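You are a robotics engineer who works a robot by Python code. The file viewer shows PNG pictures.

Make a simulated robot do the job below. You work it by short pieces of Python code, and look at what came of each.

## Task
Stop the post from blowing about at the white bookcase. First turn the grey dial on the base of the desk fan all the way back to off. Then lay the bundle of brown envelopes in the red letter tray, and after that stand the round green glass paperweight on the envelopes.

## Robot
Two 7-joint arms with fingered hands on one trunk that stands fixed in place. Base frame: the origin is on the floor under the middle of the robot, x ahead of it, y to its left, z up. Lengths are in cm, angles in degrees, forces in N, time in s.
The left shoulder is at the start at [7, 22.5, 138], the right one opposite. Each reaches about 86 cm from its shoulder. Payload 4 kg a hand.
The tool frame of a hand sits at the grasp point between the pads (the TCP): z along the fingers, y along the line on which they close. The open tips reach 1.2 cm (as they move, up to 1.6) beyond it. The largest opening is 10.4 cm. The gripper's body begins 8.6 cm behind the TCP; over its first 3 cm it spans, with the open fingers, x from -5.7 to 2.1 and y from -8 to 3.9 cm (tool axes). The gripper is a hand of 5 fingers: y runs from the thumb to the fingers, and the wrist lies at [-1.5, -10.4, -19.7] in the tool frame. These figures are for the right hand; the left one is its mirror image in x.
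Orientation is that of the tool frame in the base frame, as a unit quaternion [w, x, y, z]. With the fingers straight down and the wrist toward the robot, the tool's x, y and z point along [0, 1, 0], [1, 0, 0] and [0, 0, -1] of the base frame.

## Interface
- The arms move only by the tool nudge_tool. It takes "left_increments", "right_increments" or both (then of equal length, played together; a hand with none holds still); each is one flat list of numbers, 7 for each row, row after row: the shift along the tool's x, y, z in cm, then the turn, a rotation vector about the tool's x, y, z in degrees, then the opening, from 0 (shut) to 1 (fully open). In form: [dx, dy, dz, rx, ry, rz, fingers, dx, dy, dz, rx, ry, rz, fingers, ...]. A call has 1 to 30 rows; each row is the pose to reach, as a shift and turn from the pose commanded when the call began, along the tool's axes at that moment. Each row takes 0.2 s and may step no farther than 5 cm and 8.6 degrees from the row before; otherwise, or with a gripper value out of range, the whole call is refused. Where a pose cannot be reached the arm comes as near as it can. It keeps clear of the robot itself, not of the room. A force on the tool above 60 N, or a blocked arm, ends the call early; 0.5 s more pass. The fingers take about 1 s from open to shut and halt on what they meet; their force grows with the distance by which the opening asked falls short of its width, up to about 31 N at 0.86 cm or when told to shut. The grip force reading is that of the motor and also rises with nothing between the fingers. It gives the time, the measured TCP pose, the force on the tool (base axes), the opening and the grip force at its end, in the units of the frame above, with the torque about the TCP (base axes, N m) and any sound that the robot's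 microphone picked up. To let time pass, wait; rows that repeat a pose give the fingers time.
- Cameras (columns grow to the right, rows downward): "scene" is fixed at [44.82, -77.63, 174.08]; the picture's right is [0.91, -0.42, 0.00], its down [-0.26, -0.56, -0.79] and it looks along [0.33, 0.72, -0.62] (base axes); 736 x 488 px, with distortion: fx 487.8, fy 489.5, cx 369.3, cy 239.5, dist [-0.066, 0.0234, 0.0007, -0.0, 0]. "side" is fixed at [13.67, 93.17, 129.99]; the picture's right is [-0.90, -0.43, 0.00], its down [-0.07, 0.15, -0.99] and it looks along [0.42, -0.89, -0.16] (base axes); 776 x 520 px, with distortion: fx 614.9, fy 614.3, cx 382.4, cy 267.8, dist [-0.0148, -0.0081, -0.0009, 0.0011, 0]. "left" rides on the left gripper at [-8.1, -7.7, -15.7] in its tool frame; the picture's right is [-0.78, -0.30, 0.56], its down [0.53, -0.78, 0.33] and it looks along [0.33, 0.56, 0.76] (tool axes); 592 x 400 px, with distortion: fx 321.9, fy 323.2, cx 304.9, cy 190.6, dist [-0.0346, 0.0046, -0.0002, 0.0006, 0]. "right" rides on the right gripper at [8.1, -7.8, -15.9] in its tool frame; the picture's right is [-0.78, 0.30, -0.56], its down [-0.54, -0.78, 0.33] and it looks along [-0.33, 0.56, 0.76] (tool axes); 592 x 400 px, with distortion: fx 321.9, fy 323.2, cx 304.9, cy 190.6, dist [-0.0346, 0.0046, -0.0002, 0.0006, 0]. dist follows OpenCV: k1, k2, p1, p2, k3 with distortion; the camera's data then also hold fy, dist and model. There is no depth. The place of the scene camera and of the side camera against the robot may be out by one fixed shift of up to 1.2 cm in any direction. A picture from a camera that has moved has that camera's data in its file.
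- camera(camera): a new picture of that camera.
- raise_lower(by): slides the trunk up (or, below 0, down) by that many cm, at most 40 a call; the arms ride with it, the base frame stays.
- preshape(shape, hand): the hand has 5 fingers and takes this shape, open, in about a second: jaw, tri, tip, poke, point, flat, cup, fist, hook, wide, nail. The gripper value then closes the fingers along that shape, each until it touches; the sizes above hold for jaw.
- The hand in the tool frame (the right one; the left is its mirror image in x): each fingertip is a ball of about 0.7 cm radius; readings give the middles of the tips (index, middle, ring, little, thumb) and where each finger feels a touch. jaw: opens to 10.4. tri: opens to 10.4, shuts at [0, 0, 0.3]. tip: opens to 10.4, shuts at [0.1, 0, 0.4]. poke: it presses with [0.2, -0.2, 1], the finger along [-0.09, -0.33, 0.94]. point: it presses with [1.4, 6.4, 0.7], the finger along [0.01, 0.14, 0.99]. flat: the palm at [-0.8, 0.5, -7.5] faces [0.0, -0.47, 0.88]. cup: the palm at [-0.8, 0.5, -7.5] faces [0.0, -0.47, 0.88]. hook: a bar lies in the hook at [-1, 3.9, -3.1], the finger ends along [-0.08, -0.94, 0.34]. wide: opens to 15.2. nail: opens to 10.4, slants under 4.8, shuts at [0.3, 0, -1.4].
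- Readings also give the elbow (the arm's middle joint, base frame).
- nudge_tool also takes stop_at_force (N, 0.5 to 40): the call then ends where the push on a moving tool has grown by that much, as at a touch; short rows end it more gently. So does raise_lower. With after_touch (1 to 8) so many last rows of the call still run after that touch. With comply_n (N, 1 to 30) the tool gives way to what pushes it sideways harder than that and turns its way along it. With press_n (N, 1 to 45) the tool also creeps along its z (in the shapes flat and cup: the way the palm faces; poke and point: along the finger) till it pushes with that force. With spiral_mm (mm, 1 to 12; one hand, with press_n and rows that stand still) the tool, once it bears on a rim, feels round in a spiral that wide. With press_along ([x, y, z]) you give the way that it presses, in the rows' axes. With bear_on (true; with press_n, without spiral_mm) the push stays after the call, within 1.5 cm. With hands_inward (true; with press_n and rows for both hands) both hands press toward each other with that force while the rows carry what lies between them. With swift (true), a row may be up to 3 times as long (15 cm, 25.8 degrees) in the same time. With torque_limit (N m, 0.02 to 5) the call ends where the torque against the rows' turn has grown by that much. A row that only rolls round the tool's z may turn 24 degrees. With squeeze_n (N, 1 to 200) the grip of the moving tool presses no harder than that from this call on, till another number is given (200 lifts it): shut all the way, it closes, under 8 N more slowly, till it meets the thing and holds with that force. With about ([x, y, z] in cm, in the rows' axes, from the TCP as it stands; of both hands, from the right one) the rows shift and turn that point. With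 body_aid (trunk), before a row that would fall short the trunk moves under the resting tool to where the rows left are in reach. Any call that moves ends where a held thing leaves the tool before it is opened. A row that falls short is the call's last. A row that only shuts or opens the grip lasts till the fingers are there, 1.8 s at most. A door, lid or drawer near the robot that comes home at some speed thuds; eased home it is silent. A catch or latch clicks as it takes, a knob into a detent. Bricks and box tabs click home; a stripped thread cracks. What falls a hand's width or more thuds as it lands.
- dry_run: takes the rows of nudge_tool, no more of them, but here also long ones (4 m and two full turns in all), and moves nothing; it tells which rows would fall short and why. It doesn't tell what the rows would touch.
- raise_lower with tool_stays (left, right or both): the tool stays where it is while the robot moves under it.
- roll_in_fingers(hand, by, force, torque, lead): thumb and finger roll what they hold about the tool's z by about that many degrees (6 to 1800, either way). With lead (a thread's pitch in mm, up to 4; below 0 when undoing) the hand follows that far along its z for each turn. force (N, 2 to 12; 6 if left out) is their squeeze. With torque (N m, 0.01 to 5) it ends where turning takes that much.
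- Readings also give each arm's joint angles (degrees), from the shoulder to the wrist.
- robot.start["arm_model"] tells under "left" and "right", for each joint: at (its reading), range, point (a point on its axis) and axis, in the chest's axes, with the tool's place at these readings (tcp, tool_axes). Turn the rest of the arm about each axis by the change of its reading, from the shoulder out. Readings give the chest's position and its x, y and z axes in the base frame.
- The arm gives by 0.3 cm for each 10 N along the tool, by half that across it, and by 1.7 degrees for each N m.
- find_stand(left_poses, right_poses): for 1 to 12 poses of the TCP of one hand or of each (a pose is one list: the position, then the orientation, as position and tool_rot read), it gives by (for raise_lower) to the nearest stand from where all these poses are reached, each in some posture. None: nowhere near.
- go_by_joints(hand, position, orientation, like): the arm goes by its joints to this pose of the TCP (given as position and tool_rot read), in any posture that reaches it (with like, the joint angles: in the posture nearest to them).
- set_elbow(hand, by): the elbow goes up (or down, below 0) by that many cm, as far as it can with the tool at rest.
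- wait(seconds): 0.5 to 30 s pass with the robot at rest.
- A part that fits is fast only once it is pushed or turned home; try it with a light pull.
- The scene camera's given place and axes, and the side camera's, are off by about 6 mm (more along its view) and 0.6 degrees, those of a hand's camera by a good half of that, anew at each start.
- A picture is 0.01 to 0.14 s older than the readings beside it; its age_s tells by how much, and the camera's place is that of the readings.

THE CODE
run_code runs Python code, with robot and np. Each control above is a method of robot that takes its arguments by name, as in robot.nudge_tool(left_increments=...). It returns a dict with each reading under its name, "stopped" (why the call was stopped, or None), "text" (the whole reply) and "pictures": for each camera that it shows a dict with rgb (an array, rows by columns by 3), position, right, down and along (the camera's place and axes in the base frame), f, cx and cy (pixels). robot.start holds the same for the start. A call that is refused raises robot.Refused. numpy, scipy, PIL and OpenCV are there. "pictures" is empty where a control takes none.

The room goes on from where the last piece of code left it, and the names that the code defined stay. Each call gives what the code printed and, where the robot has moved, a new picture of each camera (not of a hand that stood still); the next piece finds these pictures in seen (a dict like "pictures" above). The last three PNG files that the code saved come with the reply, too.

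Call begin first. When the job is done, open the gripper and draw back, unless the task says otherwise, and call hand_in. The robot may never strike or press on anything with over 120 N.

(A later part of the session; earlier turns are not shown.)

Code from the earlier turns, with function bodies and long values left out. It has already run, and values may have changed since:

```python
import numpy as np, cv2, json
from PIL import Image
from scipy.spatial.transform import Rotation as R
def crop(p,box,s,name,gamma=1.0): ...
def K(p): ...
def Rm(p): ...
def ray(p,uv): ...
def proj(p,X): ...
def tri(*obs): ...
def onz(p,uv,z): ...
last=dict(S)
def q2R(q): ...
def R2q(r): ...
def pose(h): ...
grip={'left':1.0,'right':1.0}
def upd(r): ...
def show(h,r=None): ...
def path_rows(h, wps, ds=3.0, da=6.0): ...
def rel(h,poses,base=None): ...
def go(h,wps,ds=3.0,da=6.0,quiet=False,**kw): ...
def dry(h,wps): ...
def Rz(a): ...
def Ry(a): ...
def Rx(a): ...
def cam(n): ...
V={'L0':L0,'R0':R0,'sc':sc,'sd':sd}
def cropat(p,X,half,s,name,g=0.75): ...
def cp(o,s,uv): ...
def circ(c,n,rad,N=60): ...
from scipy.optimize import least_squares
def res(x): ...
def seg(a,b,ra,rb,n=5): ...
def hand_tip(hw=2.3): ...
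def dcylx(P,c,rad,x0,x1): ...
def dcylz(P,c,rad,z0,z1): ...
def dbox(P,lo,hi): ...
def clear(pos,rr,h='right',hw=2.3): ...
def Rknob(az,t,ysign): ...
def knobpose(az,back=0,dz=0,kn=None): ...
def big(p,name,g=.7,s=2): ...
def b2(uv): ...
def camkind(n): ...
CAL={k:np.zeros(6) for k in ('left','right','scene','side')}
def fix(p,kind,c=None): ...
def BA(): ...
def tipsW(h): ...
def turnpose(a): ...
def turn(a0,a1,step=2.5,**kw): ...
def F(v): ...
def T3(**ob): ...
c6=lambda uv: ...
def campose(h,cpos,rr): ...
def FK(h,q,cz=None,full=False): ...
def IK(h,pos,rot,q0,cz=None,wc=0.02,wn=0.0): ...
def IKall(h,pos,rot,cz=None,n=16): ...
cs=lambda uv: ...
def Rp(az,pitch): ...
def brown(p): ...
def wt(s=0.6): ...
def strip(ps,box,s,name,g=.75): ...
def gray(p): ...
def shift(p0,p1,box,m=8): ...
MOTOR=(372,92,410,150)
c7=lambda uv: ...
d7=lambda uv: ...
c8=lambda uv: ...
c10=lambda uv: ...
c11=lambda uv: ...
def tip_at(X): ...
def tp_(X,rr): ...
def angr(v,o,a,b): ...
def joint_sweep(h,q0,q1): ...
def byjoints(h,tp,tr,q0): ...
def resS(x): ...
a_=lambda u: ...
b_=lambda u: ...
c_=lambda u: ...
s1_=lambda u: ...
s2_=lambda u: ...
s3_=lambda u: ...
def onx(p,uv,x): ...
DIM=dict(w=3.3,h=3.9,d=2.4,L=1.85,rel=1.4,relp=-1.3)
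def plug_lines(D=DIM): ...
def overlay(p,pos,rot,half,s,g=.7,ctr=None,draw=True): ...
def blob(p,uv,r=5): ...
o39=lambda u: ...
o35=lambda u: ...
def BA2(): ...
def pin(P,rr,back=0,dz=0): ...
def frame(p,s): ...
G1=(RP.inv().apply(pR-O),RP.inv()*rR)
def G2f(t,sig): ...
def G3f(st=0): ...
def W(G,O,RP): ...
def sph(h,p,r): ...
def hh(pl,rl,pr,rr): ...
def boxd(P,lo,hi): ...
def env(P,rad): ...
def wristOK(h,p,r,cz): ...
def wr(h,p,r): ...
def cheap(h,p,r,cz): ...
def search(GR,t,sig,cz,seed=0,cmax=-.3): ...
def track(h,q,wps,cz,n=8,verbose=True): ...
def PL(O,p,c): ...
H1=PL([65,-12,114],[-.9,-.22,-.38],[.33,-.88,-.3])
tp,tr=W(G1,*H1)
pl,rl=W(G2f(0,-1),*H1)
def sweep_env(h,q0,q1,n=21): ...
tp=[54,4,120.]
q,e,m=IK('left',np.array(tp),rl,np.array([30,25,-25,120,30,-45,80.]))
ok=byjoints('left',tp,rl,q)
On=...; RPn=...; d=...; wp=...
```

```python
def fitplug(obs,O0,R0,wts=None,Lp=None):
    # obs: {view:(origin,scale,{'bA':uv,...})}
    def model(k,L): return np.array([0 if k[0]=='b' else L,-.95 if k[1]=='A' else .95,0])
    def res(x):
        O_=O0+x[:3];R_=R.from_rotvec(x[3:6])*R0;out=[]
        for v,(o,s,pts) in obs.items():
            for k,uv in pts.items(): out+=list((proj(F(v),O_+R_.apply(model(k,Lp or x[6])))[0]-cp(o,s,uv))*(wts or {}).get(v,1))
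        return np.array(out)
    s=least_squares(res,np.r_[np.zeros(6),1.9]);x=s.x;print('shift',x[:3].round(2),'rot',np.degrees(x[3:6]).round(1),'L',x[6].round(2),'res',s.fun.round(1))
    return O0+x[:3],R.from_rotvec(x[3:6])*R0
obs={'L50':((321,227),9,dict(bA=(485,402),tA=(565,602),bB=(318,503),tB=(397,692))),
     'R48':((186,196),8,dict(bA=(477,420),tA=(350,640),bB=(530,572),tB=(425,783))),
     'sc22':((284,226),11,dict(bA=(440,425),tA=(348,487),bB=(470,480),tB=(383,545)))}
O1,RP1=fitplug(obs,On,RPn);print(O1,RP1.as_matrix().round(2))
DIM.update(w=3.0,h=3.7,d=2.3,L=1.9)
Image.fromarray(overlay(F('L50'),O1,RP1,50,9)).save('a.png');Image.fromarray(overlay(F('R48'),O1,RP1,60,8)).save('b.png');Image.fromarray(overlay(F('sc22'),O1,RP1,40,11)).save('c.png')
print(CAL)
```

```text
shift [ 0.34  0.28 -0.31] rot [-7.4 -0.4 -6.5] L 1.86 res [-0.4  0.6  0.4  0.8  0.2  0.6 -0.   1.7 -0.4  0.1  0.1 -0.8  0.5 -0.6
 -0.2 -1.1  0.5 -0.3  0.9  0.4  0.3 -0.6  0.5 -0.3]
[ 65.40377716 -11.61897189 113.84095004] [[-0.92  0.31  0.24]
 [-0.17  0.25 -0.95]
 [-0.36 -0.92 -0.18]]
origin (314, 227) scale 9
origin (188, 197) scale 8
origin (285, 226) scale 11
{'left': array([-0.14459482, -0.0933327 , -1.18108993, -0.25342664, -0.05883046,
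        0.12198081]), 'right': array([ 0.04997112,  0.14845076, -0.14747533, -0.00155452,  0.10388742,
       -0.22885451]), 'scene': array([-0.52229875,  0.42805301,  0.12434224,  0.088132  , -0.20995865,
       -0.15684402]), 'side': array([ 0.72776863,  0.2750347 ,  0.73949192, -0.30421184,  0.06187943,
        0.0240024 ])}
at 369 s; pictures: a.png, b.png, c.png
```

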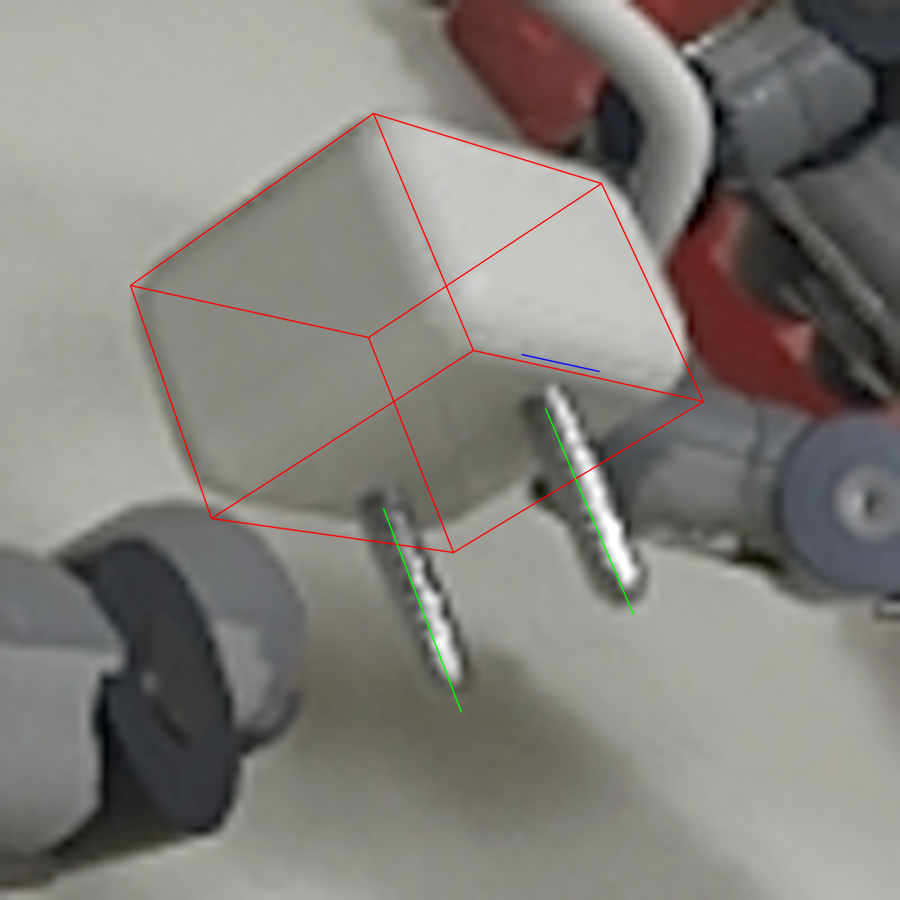

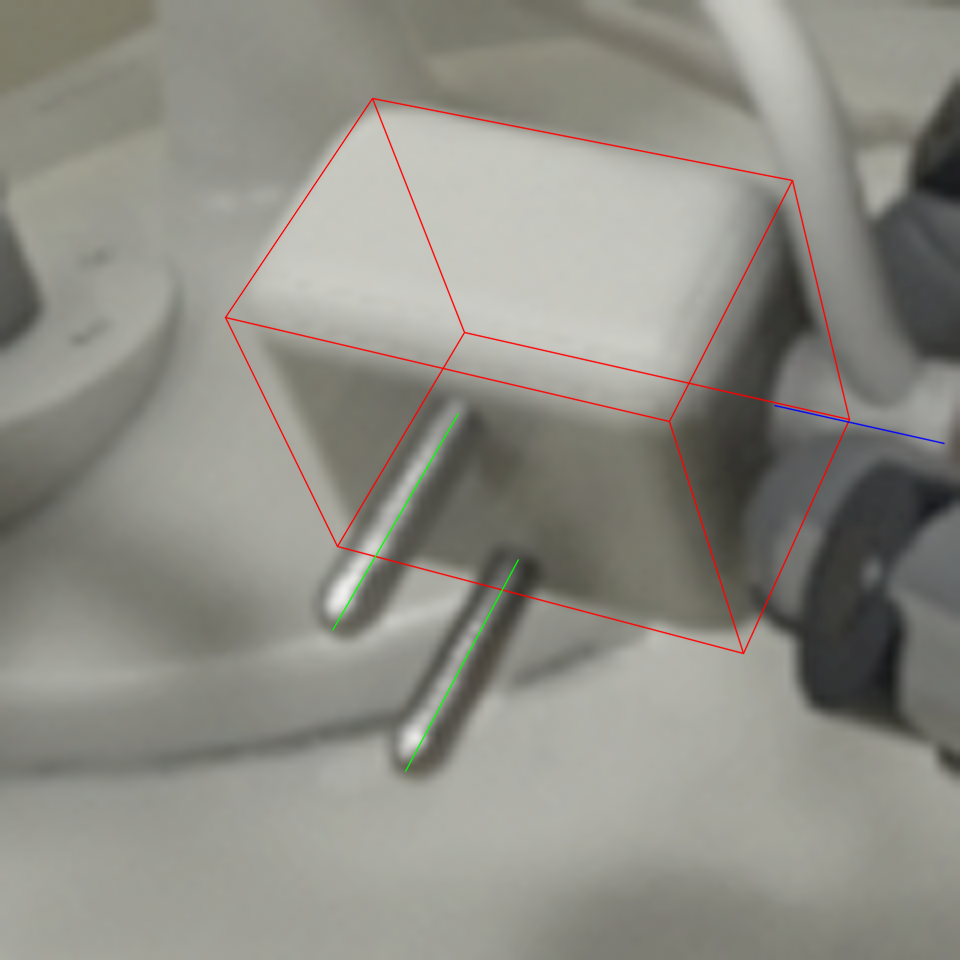

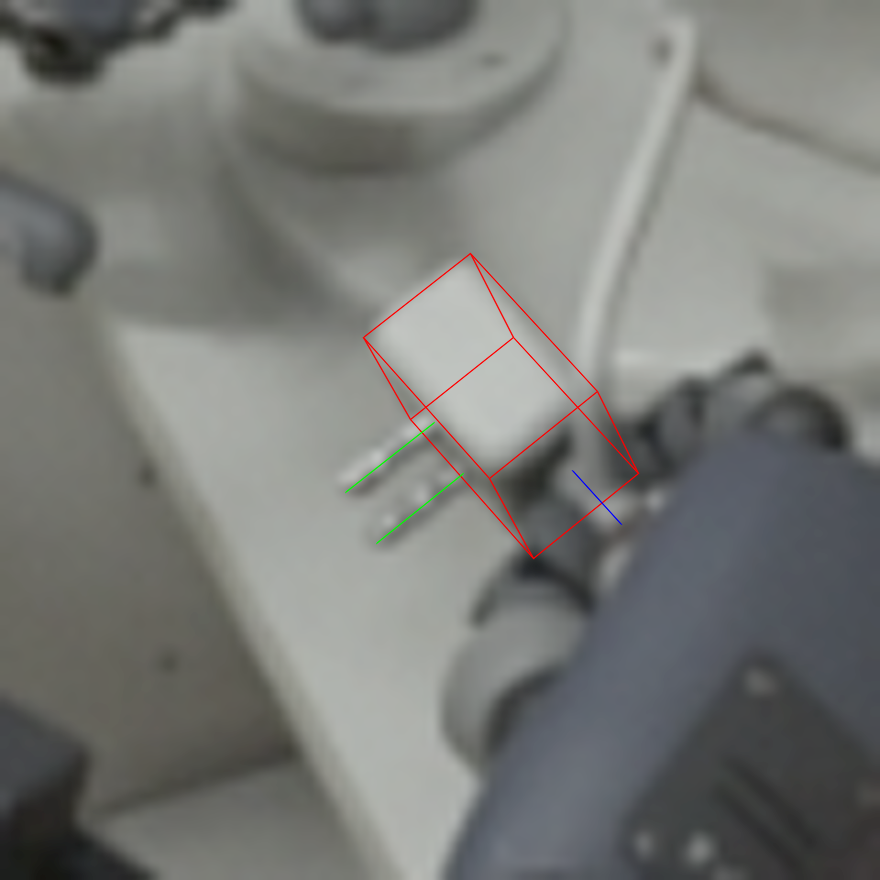

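```python
def G2f(t,sig,c=-0.95):
    z=np.array([0,np.sin(np.radians(t)),np.cos(np.radians(t))]);y=np.array([sig,0,0.]);r=R.from_matrix(np.array([np.cross(y,z),y,z]).T)
    return np.array([-1.15,0,c])-.3*z,r
GL=G2f(-12,-1)
pl,rl=W(GL,O1,RP1);print(pl,env(*sph('left',pl,rl)).round(1),hh(pl,rl,*pose('right')))
wp=[(pl-rl.apply([0,0,4.5]),rl,0.4),(pl,rl,0.4)]
d=dry('left',wp)
if 'every row' in d['text']:
    r=go('left',wp[:1],ds=1.0,da=4)
    if not r['stopped']: r=go('left',wp[1:],ds=0.6)
    V['L51']=cam('left');V['R49']=cam('right');V['sc23']=cam('scene')
    print(pose('right')[0],last['right_grip_width'],last['left_touch'] if 'left_touch' in last else None)
    print('tips in plug frame',RP1.inv().apply(tipsW('left')-O1).round(2))
    Image.fromarray(overlay(F('L51'),O1,RP1,75,6)).save('a.png');Image.fromarray(overlay(F('R49'),O1,RP1,80,6)).save('b.png');Image.fromarray(overlay(F('sc23'),O1,RP1,40,11)).save('c.png')
```

```text
[ 66.17862147 -10.22611231 114.41723349] [ 3.6  3.6 19.4 28.3 -1.3] (np.float64(1.9870864783094235), (np.int64(0), np.int64(0)))
every row is in reach
left fingertips at the last pose, as now bent (base frame): [[69.1, -10.2, 115.6], [65.5, -5.7, 113.5], [65.5, -4.9, 111.8], [65.7, -4.2, 110.7], [63.3, -11.1, 113.3]]
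left t 370.7 pos [ 65.46  -5.88 114.47] F [-1.0, 0.2, 0.3] T [0.03, -0.03, 0.02] w 4.19 gf 0.0 stop None
    right_touch: [[0.14, 0.57, 0.49], -, -, -, [0.0, -0.67, 0.59]]
   err [ 0.05 -0.09  0.13] 0.4 J [46.0, 20.5, -50.1, 85.8, -30.7, -0.1, 150.6] elbow [30.37, 32.69, 103.45]
left t 372.7 pos [ 66.13 -10.25 114.43] F [0.7, -0.4, -0.2] T [0.02, 0.0, 0.01] w 4.18 gf 0.1 stop None
    right_touch: [[0.07, 0.67, 0.47], -, -, -, [-0.1, -0.68, 0.55]]
   err [-0.05 -0.02  0.01] 0.4 J [46.1, 12.8, -49.3, 80.6, -32.0, -0.8, 147.0] elbow [31.17, 28.15, 102.85]
[ 67.19 -14.25 114.06] 0.91 None
tips in plug frame [[-3.92 -0.05 -0.89]
 [-0.72  1.93 -5.63]
 [-0.49  3.63 -6.26]
 [-0.24  4.91 -6.5 ]
 [ 1.85 -0.01 -0.97]]
origin (250, 194) scale 6
origin (168, 177) scale 6
origin (285, 226) scale 11
at 373 s; pictures: scene, left, side, a.png, b.png, c.png
```

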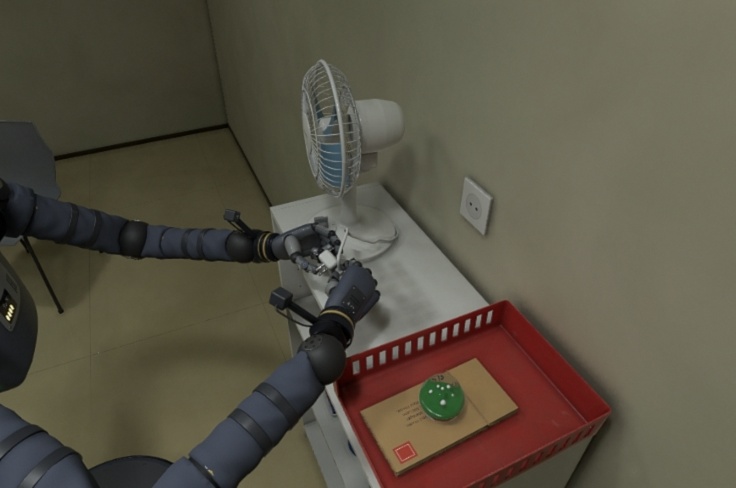

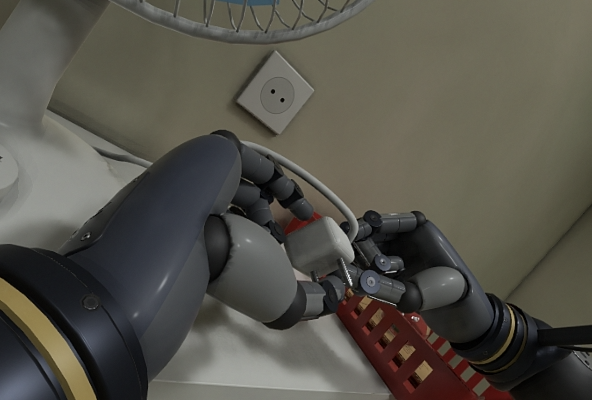

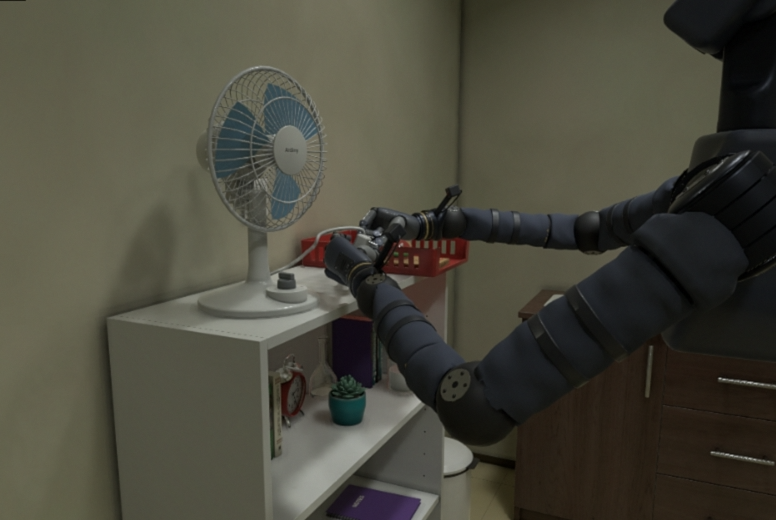

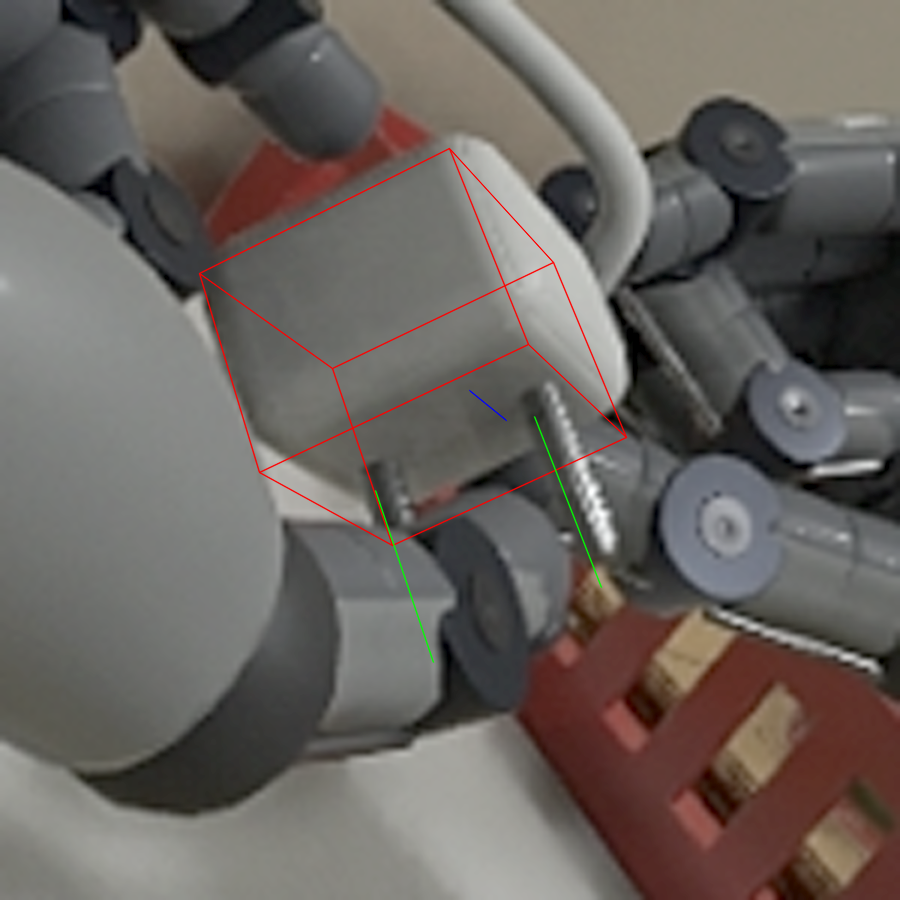

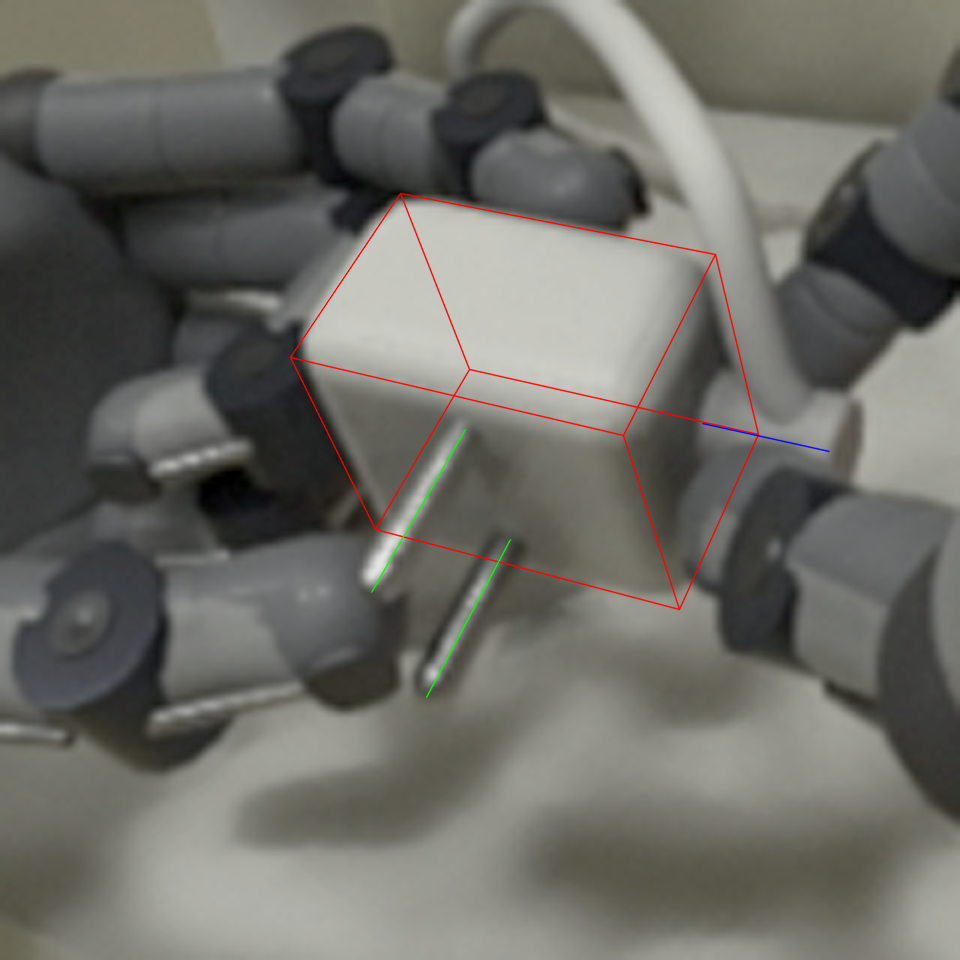

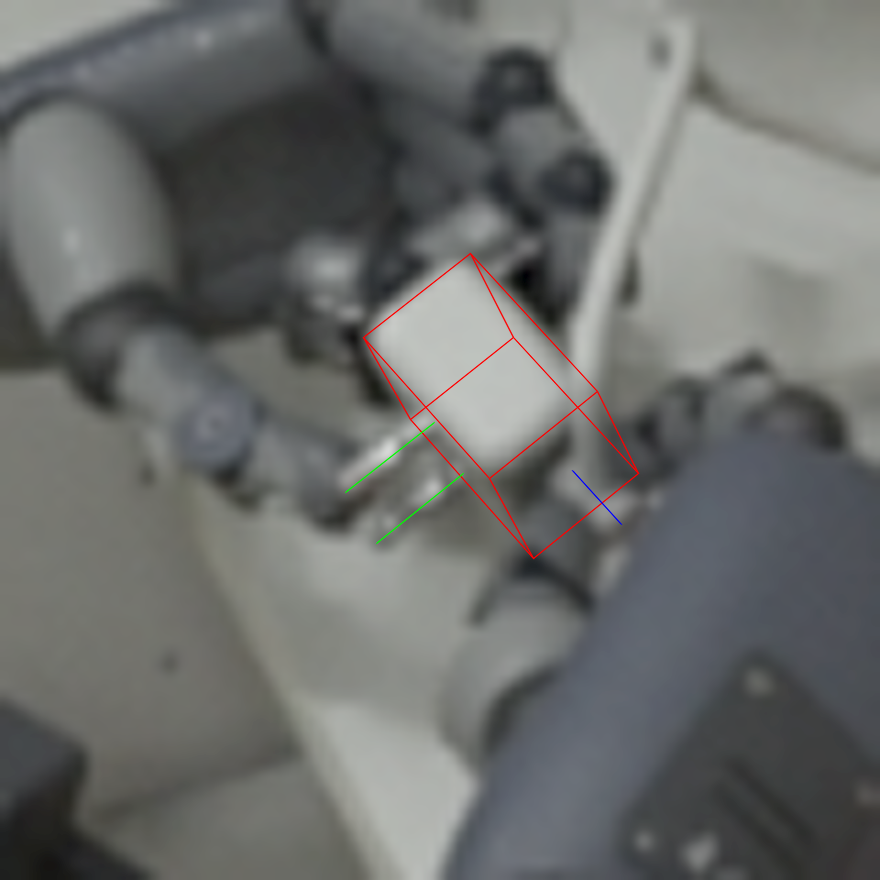

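```python
r=upd(robot.nudge_tool(left_increments=[0,.2,0,0,0,0,0.33, 0,.2,0,0,0,0,0.29, 0,.2,0,0,0,0,0.25, 0,.2,0,0,0,0,0.2, 0,.2,0,0,0,0,0.0, 0,.2,0,0,0,0,0.0],squeeze_n=16));grip['left']=0.0
show('left',r);show('right',r)
w=wt(0.8);print(w['left_grip_width'],w['left_gripper_force'],w['left_touch'],w['right_grip_width'],w['right_touch'])
V['L52']=cam('left');V['R50']=cam('right');V['sc24']=cam('scene')
print('tips in plug frame',RP1.inv().apply(tipsW('left')-O1).round(2))
Image.fromarray(overlay(F('L52'),O1,RP1,75,6)).save('a.png');Image.fromarray(overlay(F('R50'),O1,RP1,80,6)).save('b.png');Image.fromarray(overlay(F('sc24'),O1,RP1,40,11)).save('c.png')
```

```text
left t 374.6 pos [ 66.45 -10.25 114.43] F [-0.4, 1.3, -0.4] T [-0.04, 0.02, -0.02] w 2.34 gf 16.6 stop None
    left_touch: [[-0.02, 1.19, 0.29], -, -, -, [0.0, -1.26, 0.15]]
    right_touch: [[0.18, 0.72, 0.49], -, -, -, [-0.16, -0.58, 0.58]]
right t 374.6 pos [ 67.21 -14.25 114.08] F [1.3, -0.2, -0.8] T [-0.05, 0.0, -0.05] w 0.92 gf 9.7 stop None
    left_touch: [[-0.02, 1.19, 0.29], -, -, -, [0.0, -1.26, 0.15]]
    right_touch: [[0.18, 0.72, 0.49], -, -, -, [-0.16, -0.58, 0.58]]
  wait t 375.4 R [1.79, -0.15, -0.78] [-0.03, -0.01, -0.05] L [-1.13, 0.59, 0.09] []
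2.33 16.5 [[0.0, 1.2, 0.34], None, None, None, [0.05, -1.16, 0.15]] 0.92 [[0.14, 0.72, 0.46], None, None, None, [-0.11, -0.63, 0.51]]
tips in plug frame [[-3.02  0.1  -0.88]
 [-1.17  2.17 -6.76]
 [-1.01  4.04 -7.02]
 [-0.88  5.24 -7.36]
 [ 0.3   0.06 -0.91]]
origin (253, 195) scale 6
origin (168, 177) scale 6
origin (285, 226) scale 11
at 375 s; pictures: scene, left, side, a.png, b.png, c.png
```

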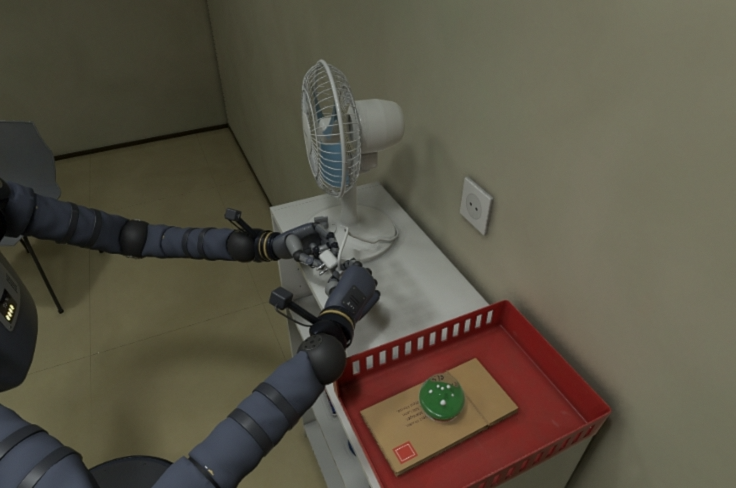

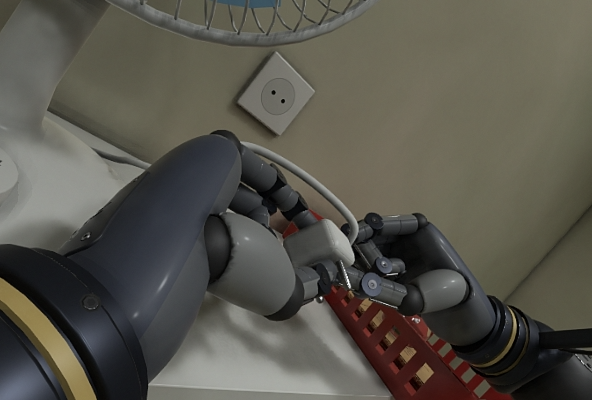

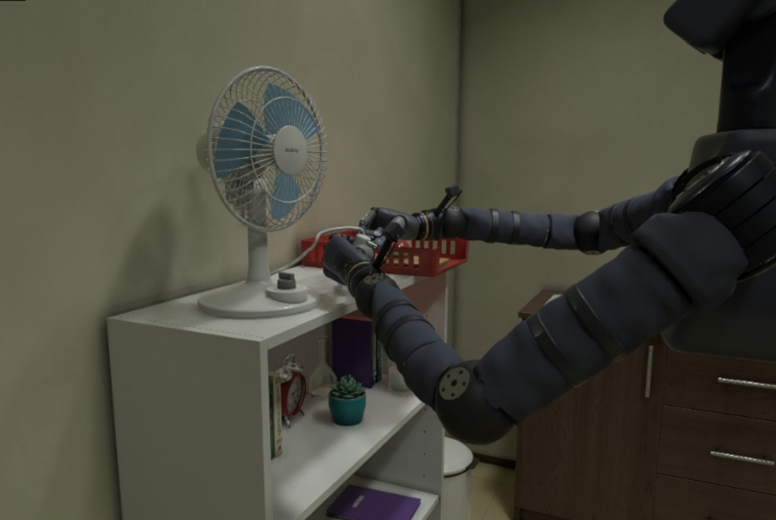

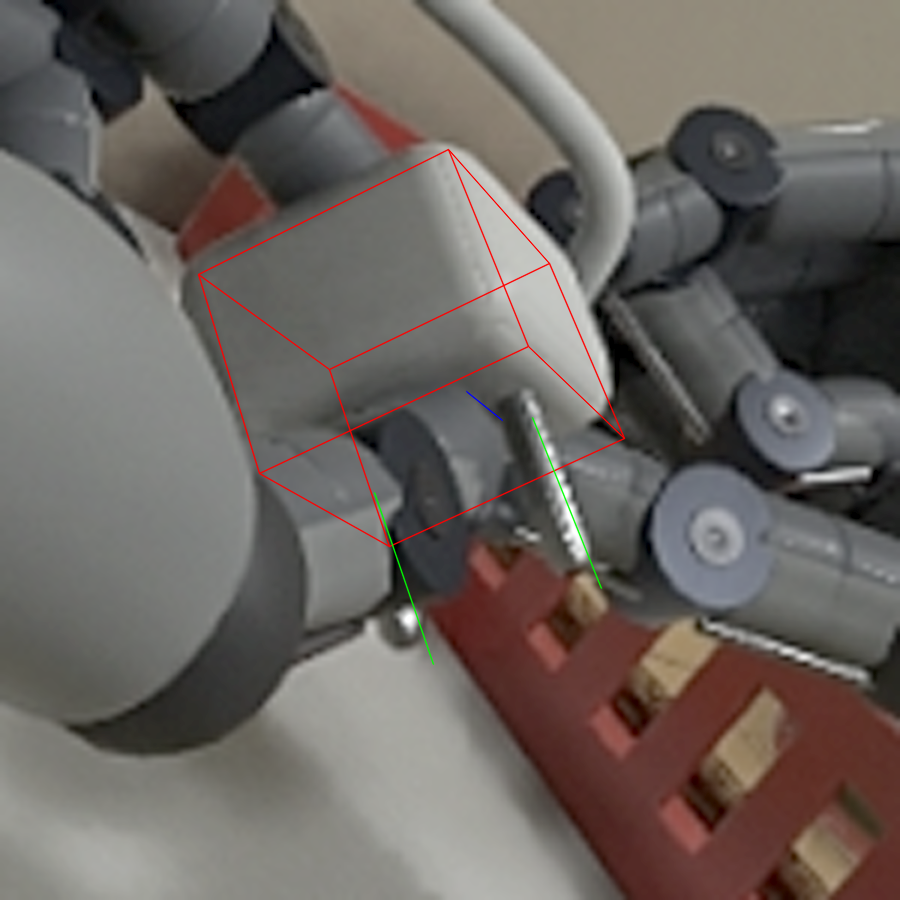

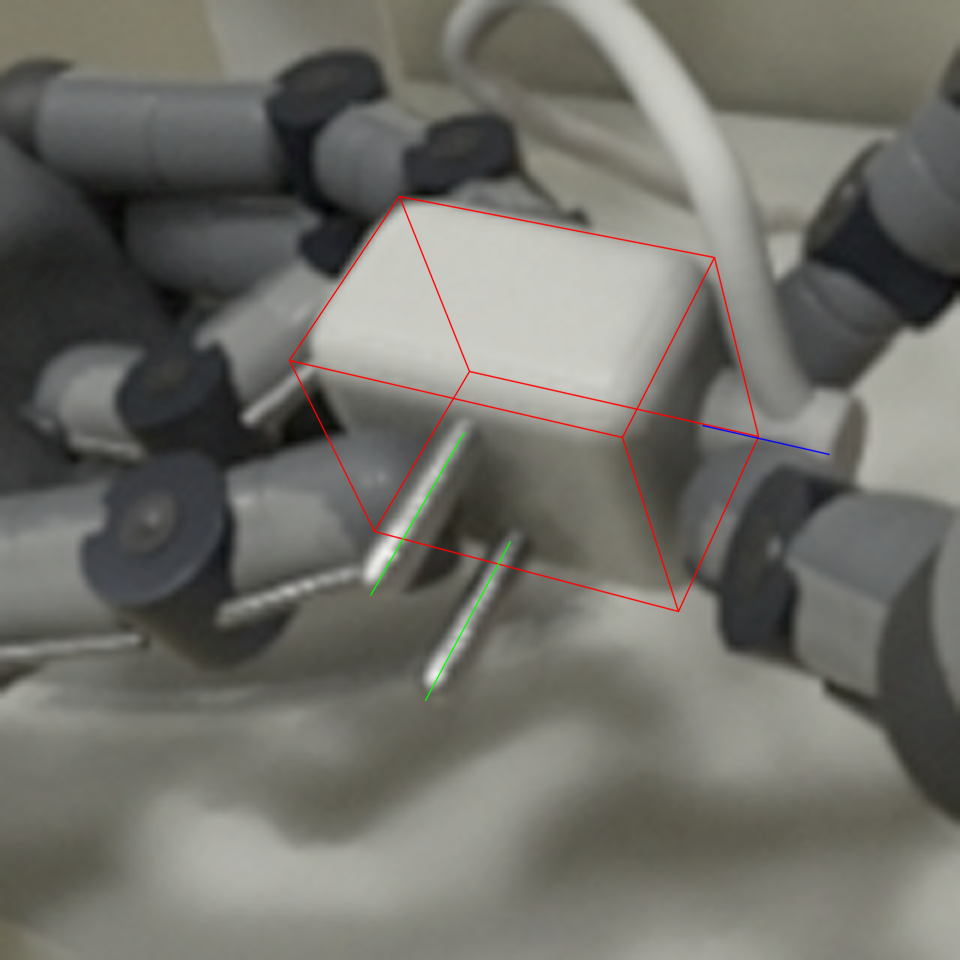

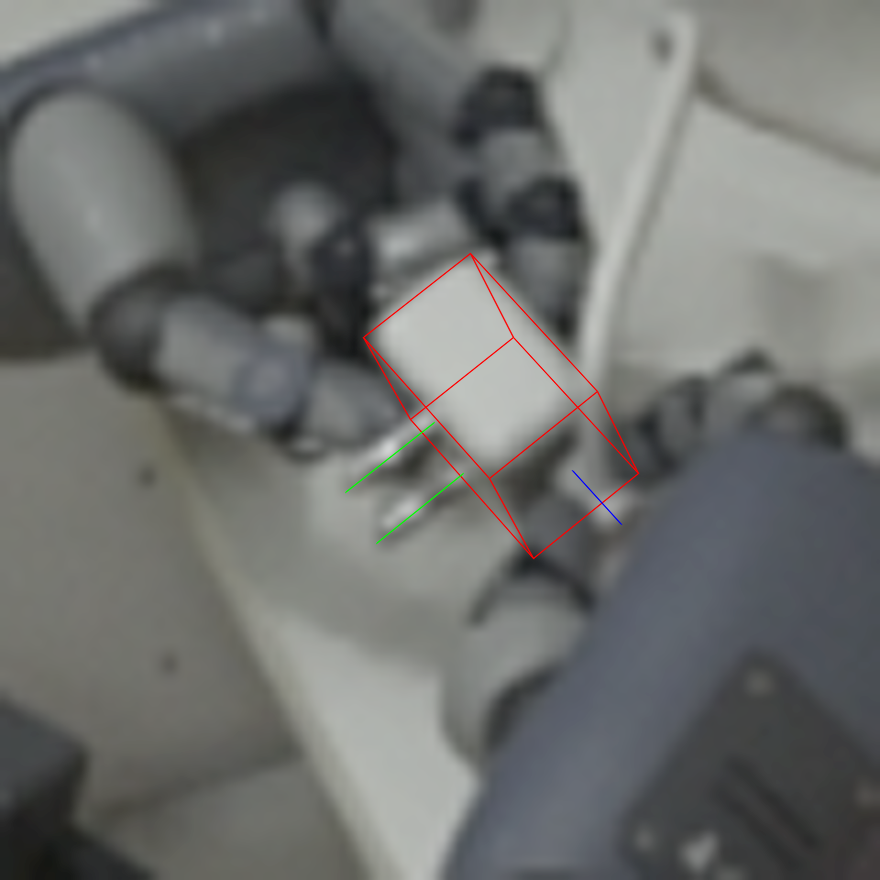

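```python
pR,rR=pose('right');cW=RP1.apply([0,0,1])
r=go('right',[(pR,rR,0.14),(pR,rR,0.2),(pR,rR,0.2)])
wp=[(pR+np.array([.1,-2.2,0]),rR,0.2),(pR+np.array([-2,-4.5,2.5]),rR,0.2),(pR+np.array([-8,-7,6]),rR,0.2)]
for p_,r_,g in wp: print(env(*sph('right',p_,r_)).round(1))
d=dry('right',wp)
if 'every row' in d['text']:
    r=go('right',wp[:1],ds=0.6)
    if not r['stopped']: r=go('right',wp[1:],ds=1.2)
    w=wt(0.5);print(w['left_grip_width'],w['left_gripper_force'],w['left_touch'])
    V['L53']=cam('left');V['R51']=cam('right');V['sc25']=cam('scene')
    Image.fromarray(overlay(F('L53'),O1,RP1,75,6)).save('a.png');Image.fromarray(overlay(F('R51'),O1,RP1,50,9)).save('b.png');Image.fromarray(overlay(F('sc25'),O1,RP1,40,11)).save('c.png')
```

```text
right t 376.8 pos [ 67.1  -14.19 114.16] F [0.1, 0.3, -0.2] T [0.01, 0.02, -0.02] w 2.14 gf 0.2 stop None
    left_touch: [[-0.05, 1.25, 0.3], -, -, -, [0.03, -1.2, 0.18]]
   err [-0.11  0.06  0.08] 0.1 J [63.3, 48.7, -61.0, 81.2, 141.2, -26.5, -22.1] elbow [28.16, -45.97, 114.82]
[14.   7.8  1.6 10.1 10.6]
[15.2 10.3  4.2 11.1 13.7]
[17.8 14.4  8.2 15.5 19. ]
every row is in reach
right fingertips at the last pose, as now bent (base frame): [[60.8, -20.7, 120.7], [58.8, -25.9, 121.3], [59.2, -27.5, 120.4], [59.6, -28.5, 119.9], [57.7, -21.3, 119.0]]
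right t 378.2 pos [ 67.2  -16.58 114.11] F [0.4, 1.0, 0.1] T [0.01, 0.02, 0.0] w 2.11 gf 0.0 stop None
    left_touch: [[0.03, 1.23, 0.32], -, -, -, [0.01, -1.16, 0.12]]
   err [-0.11 -0.13  0.03] 0.1 J [61.9, 49.6, -58.2, 79.0, 142.3, -30.2, -24.0] elbow [27.38, -46.46, 114.56]
right t 380.9 pos [ 59.4  -21.22 119.93] F [0.1, 0.1, 0.7] T [0.0, -0.01, 0.0] w 2.11 gf 0.1 stop None
    left_touch: [[0.05, 1.24, 0.33], -, -, -, [0.04, -1.23, 0.25]]
   err [ 0.19  0.03 -0.15] 0.1 J [60.5, 66.9, -54.4, 97.0, 143.5, -29.4, -15.3] elbow [20.17, -52.38, 118.12]
  wait t 381.4 R [0.27, -0.01, -0.07] [0.0, 0.03, 0.01] L [0.31, -0.16, 0.26] []
2.32 16.9 [[-0.01, 1.21, 0.3], None, None, None, [0.11, -1.19, 0.25]]
origin (252, 195) scale 6
origin (219, 205) scale 9
origin (285, 226) scale 11
at 381 s; pictures: scene, right, side, a.png, b.png, c.png
```

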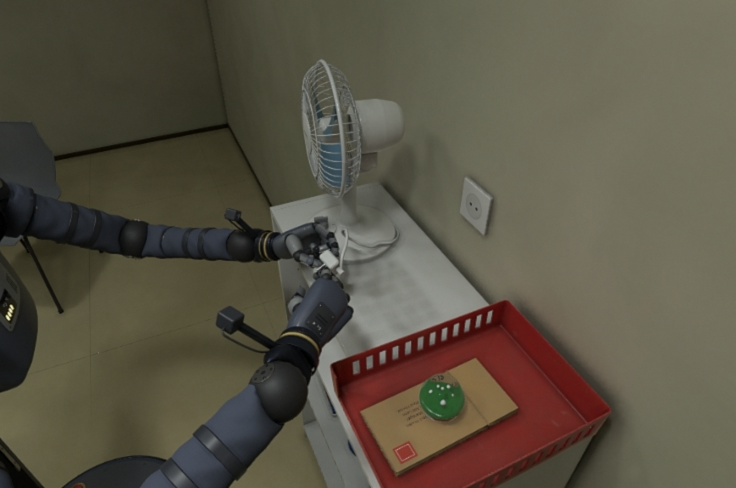

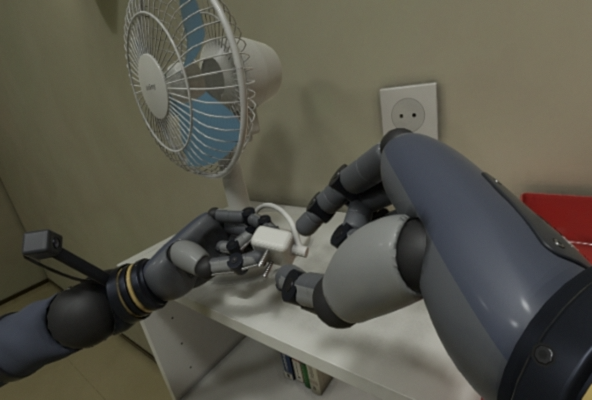

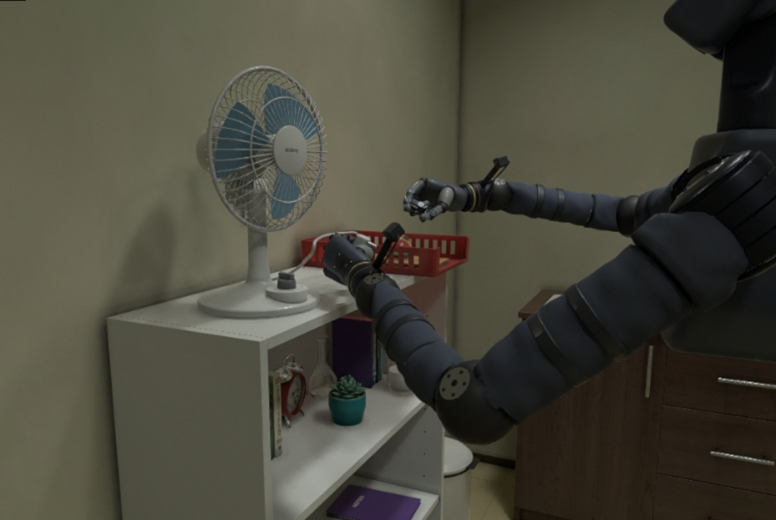

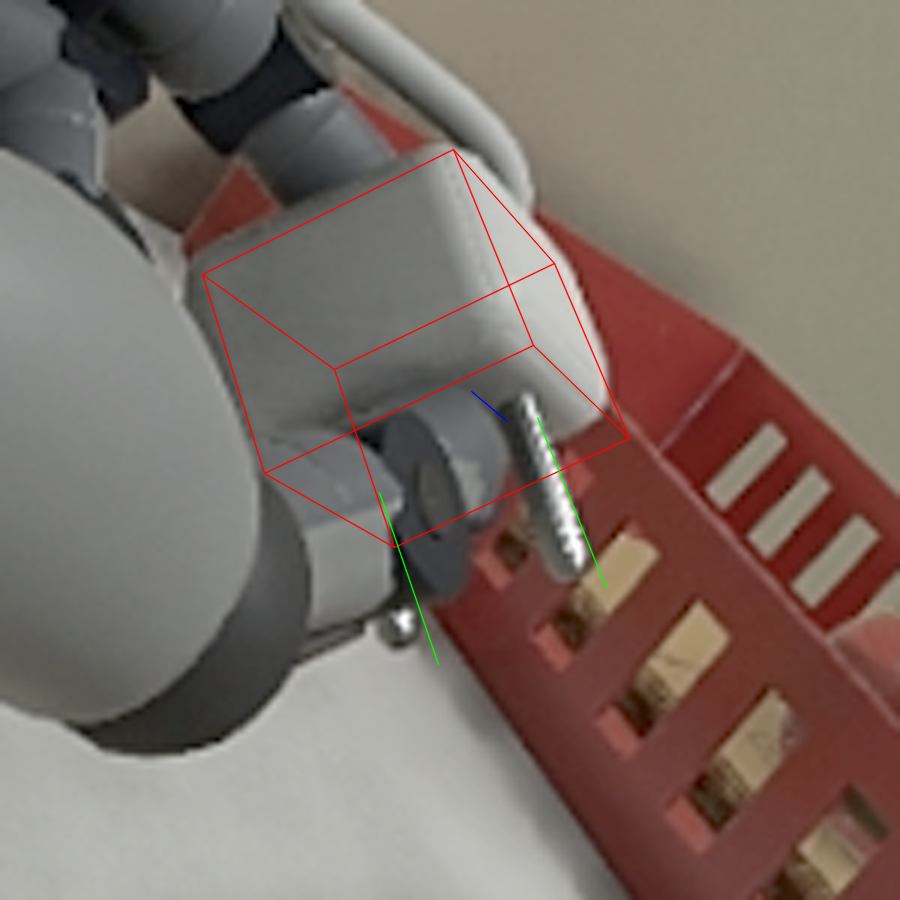

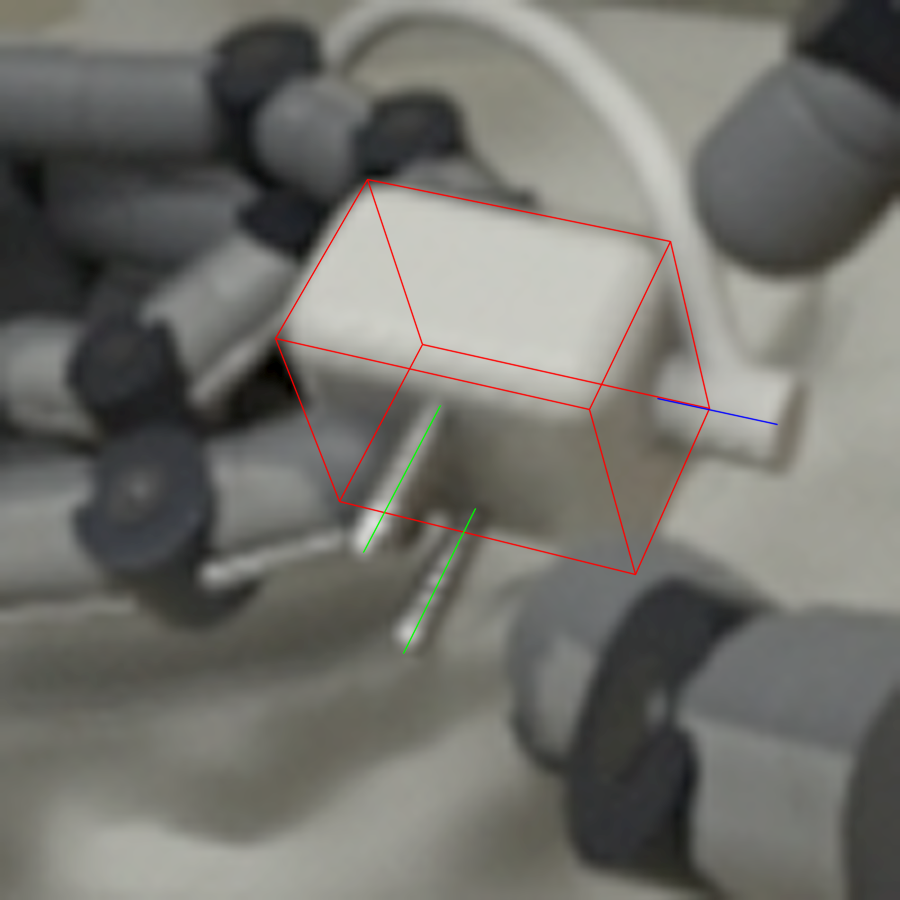

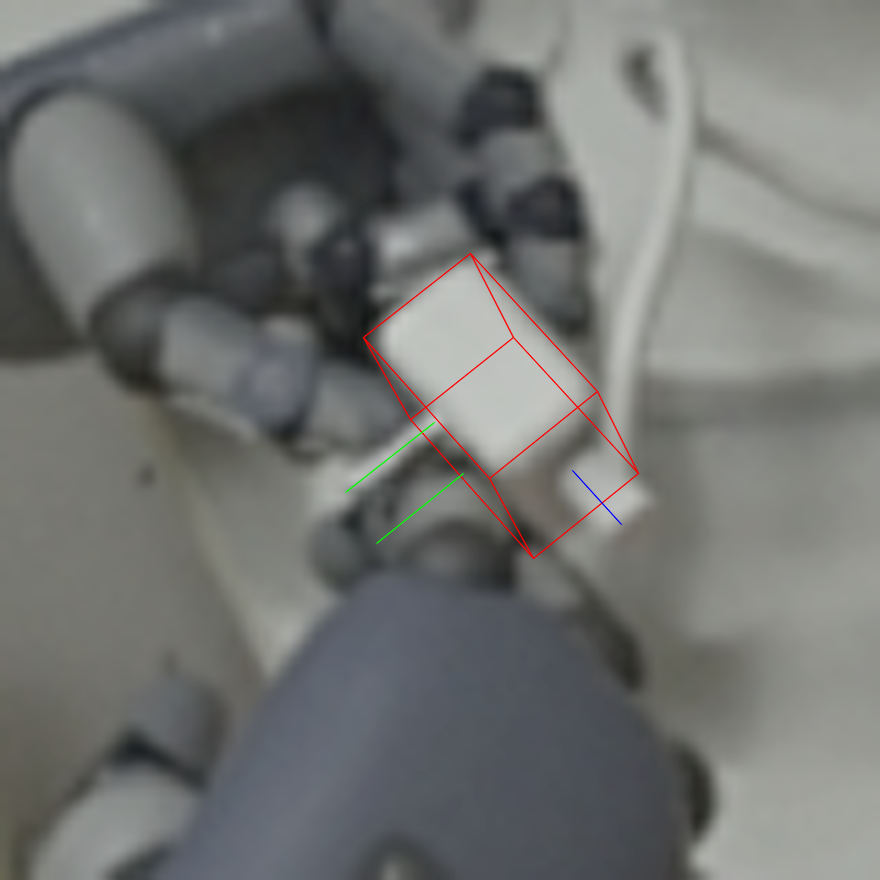

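```python
pR,rR=pose('right')
r=go('right',[(pR+[-4,-3,3],rR,0.2)],ds=2)
r=upd(robot.preshape(shape='tri',hand='right'));grip['right']=1.0
pR,rR=pose('right');r=go('right',[(pR,rR,0.3),(pR,rR,0.3),(pR,rR,0.3)]);print(last['right_fingertips'],last['right_grip_width'])
V['L54']=cam('left');V['R52']=cam('right');V['sc26']=cam('scene')
O1b=O1+RP1.apply([-.15,.05,-.15])
Image.fromarray(overlay(F('L54'),O1b,RP1,60,8,draw=False)).save('a.png');Image.fromarray(overlay(F('R52'),O1b,RP1,40,11,draw=False)).save('b.png');Image.fromarray(overlay(F('sc26'),O1b,RP1,40,11,draw=False)).save('c.png')
```

```text
right t 382.6 pos [ 55.37 -24.2  122.96] F [-0.7, 0.9, 0.4] T [0.0, -0.01, 0.02] w 2.11 gf 0.0 stop None
    left_touch: [[0.06, 1.2, 0.33], -, -, -, [0.14, -1.14, 0.2]]
   err [-0.02  0.02  0.03] 0.0 J [58.3, 75.6, -49.8, 102.6, 148.0, -31.7, -14.5] elbow [16.11, -54.57, 120.42]
right t 386.2 pos [ 55.37 -24.22 122.95] F [0.2, 1.0, -0.3] T [0.02, -0.01, -0.01] w 2.94 gf 0.2 stop None
    left_touch: [[-0.02, 1.2, 0.23], -, -, -, [0.05, -1.18, 0.15]]
   err [ 0.03 -0.03 -0.02] 0.0 J [58.3, 75.5, -49.8, 102.5, 148.0, -31.7, -14.6] elbow [15.77, -53.96, 120.75]
[[0.9, 2.24, 0.44], [-0.9, 2.27, 0.4], [-2.49, -0.87, -5.62], [-3.6, -0.69, -6.14], [-0.04, -2.39, 0.31]] 2.94
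origin (265, 207) scale 8
origin (237, 215) scale 11
origin (285, 225) scale 11
at 386 s; pictures: scene, right, side, a.png, b.png, c.png
```

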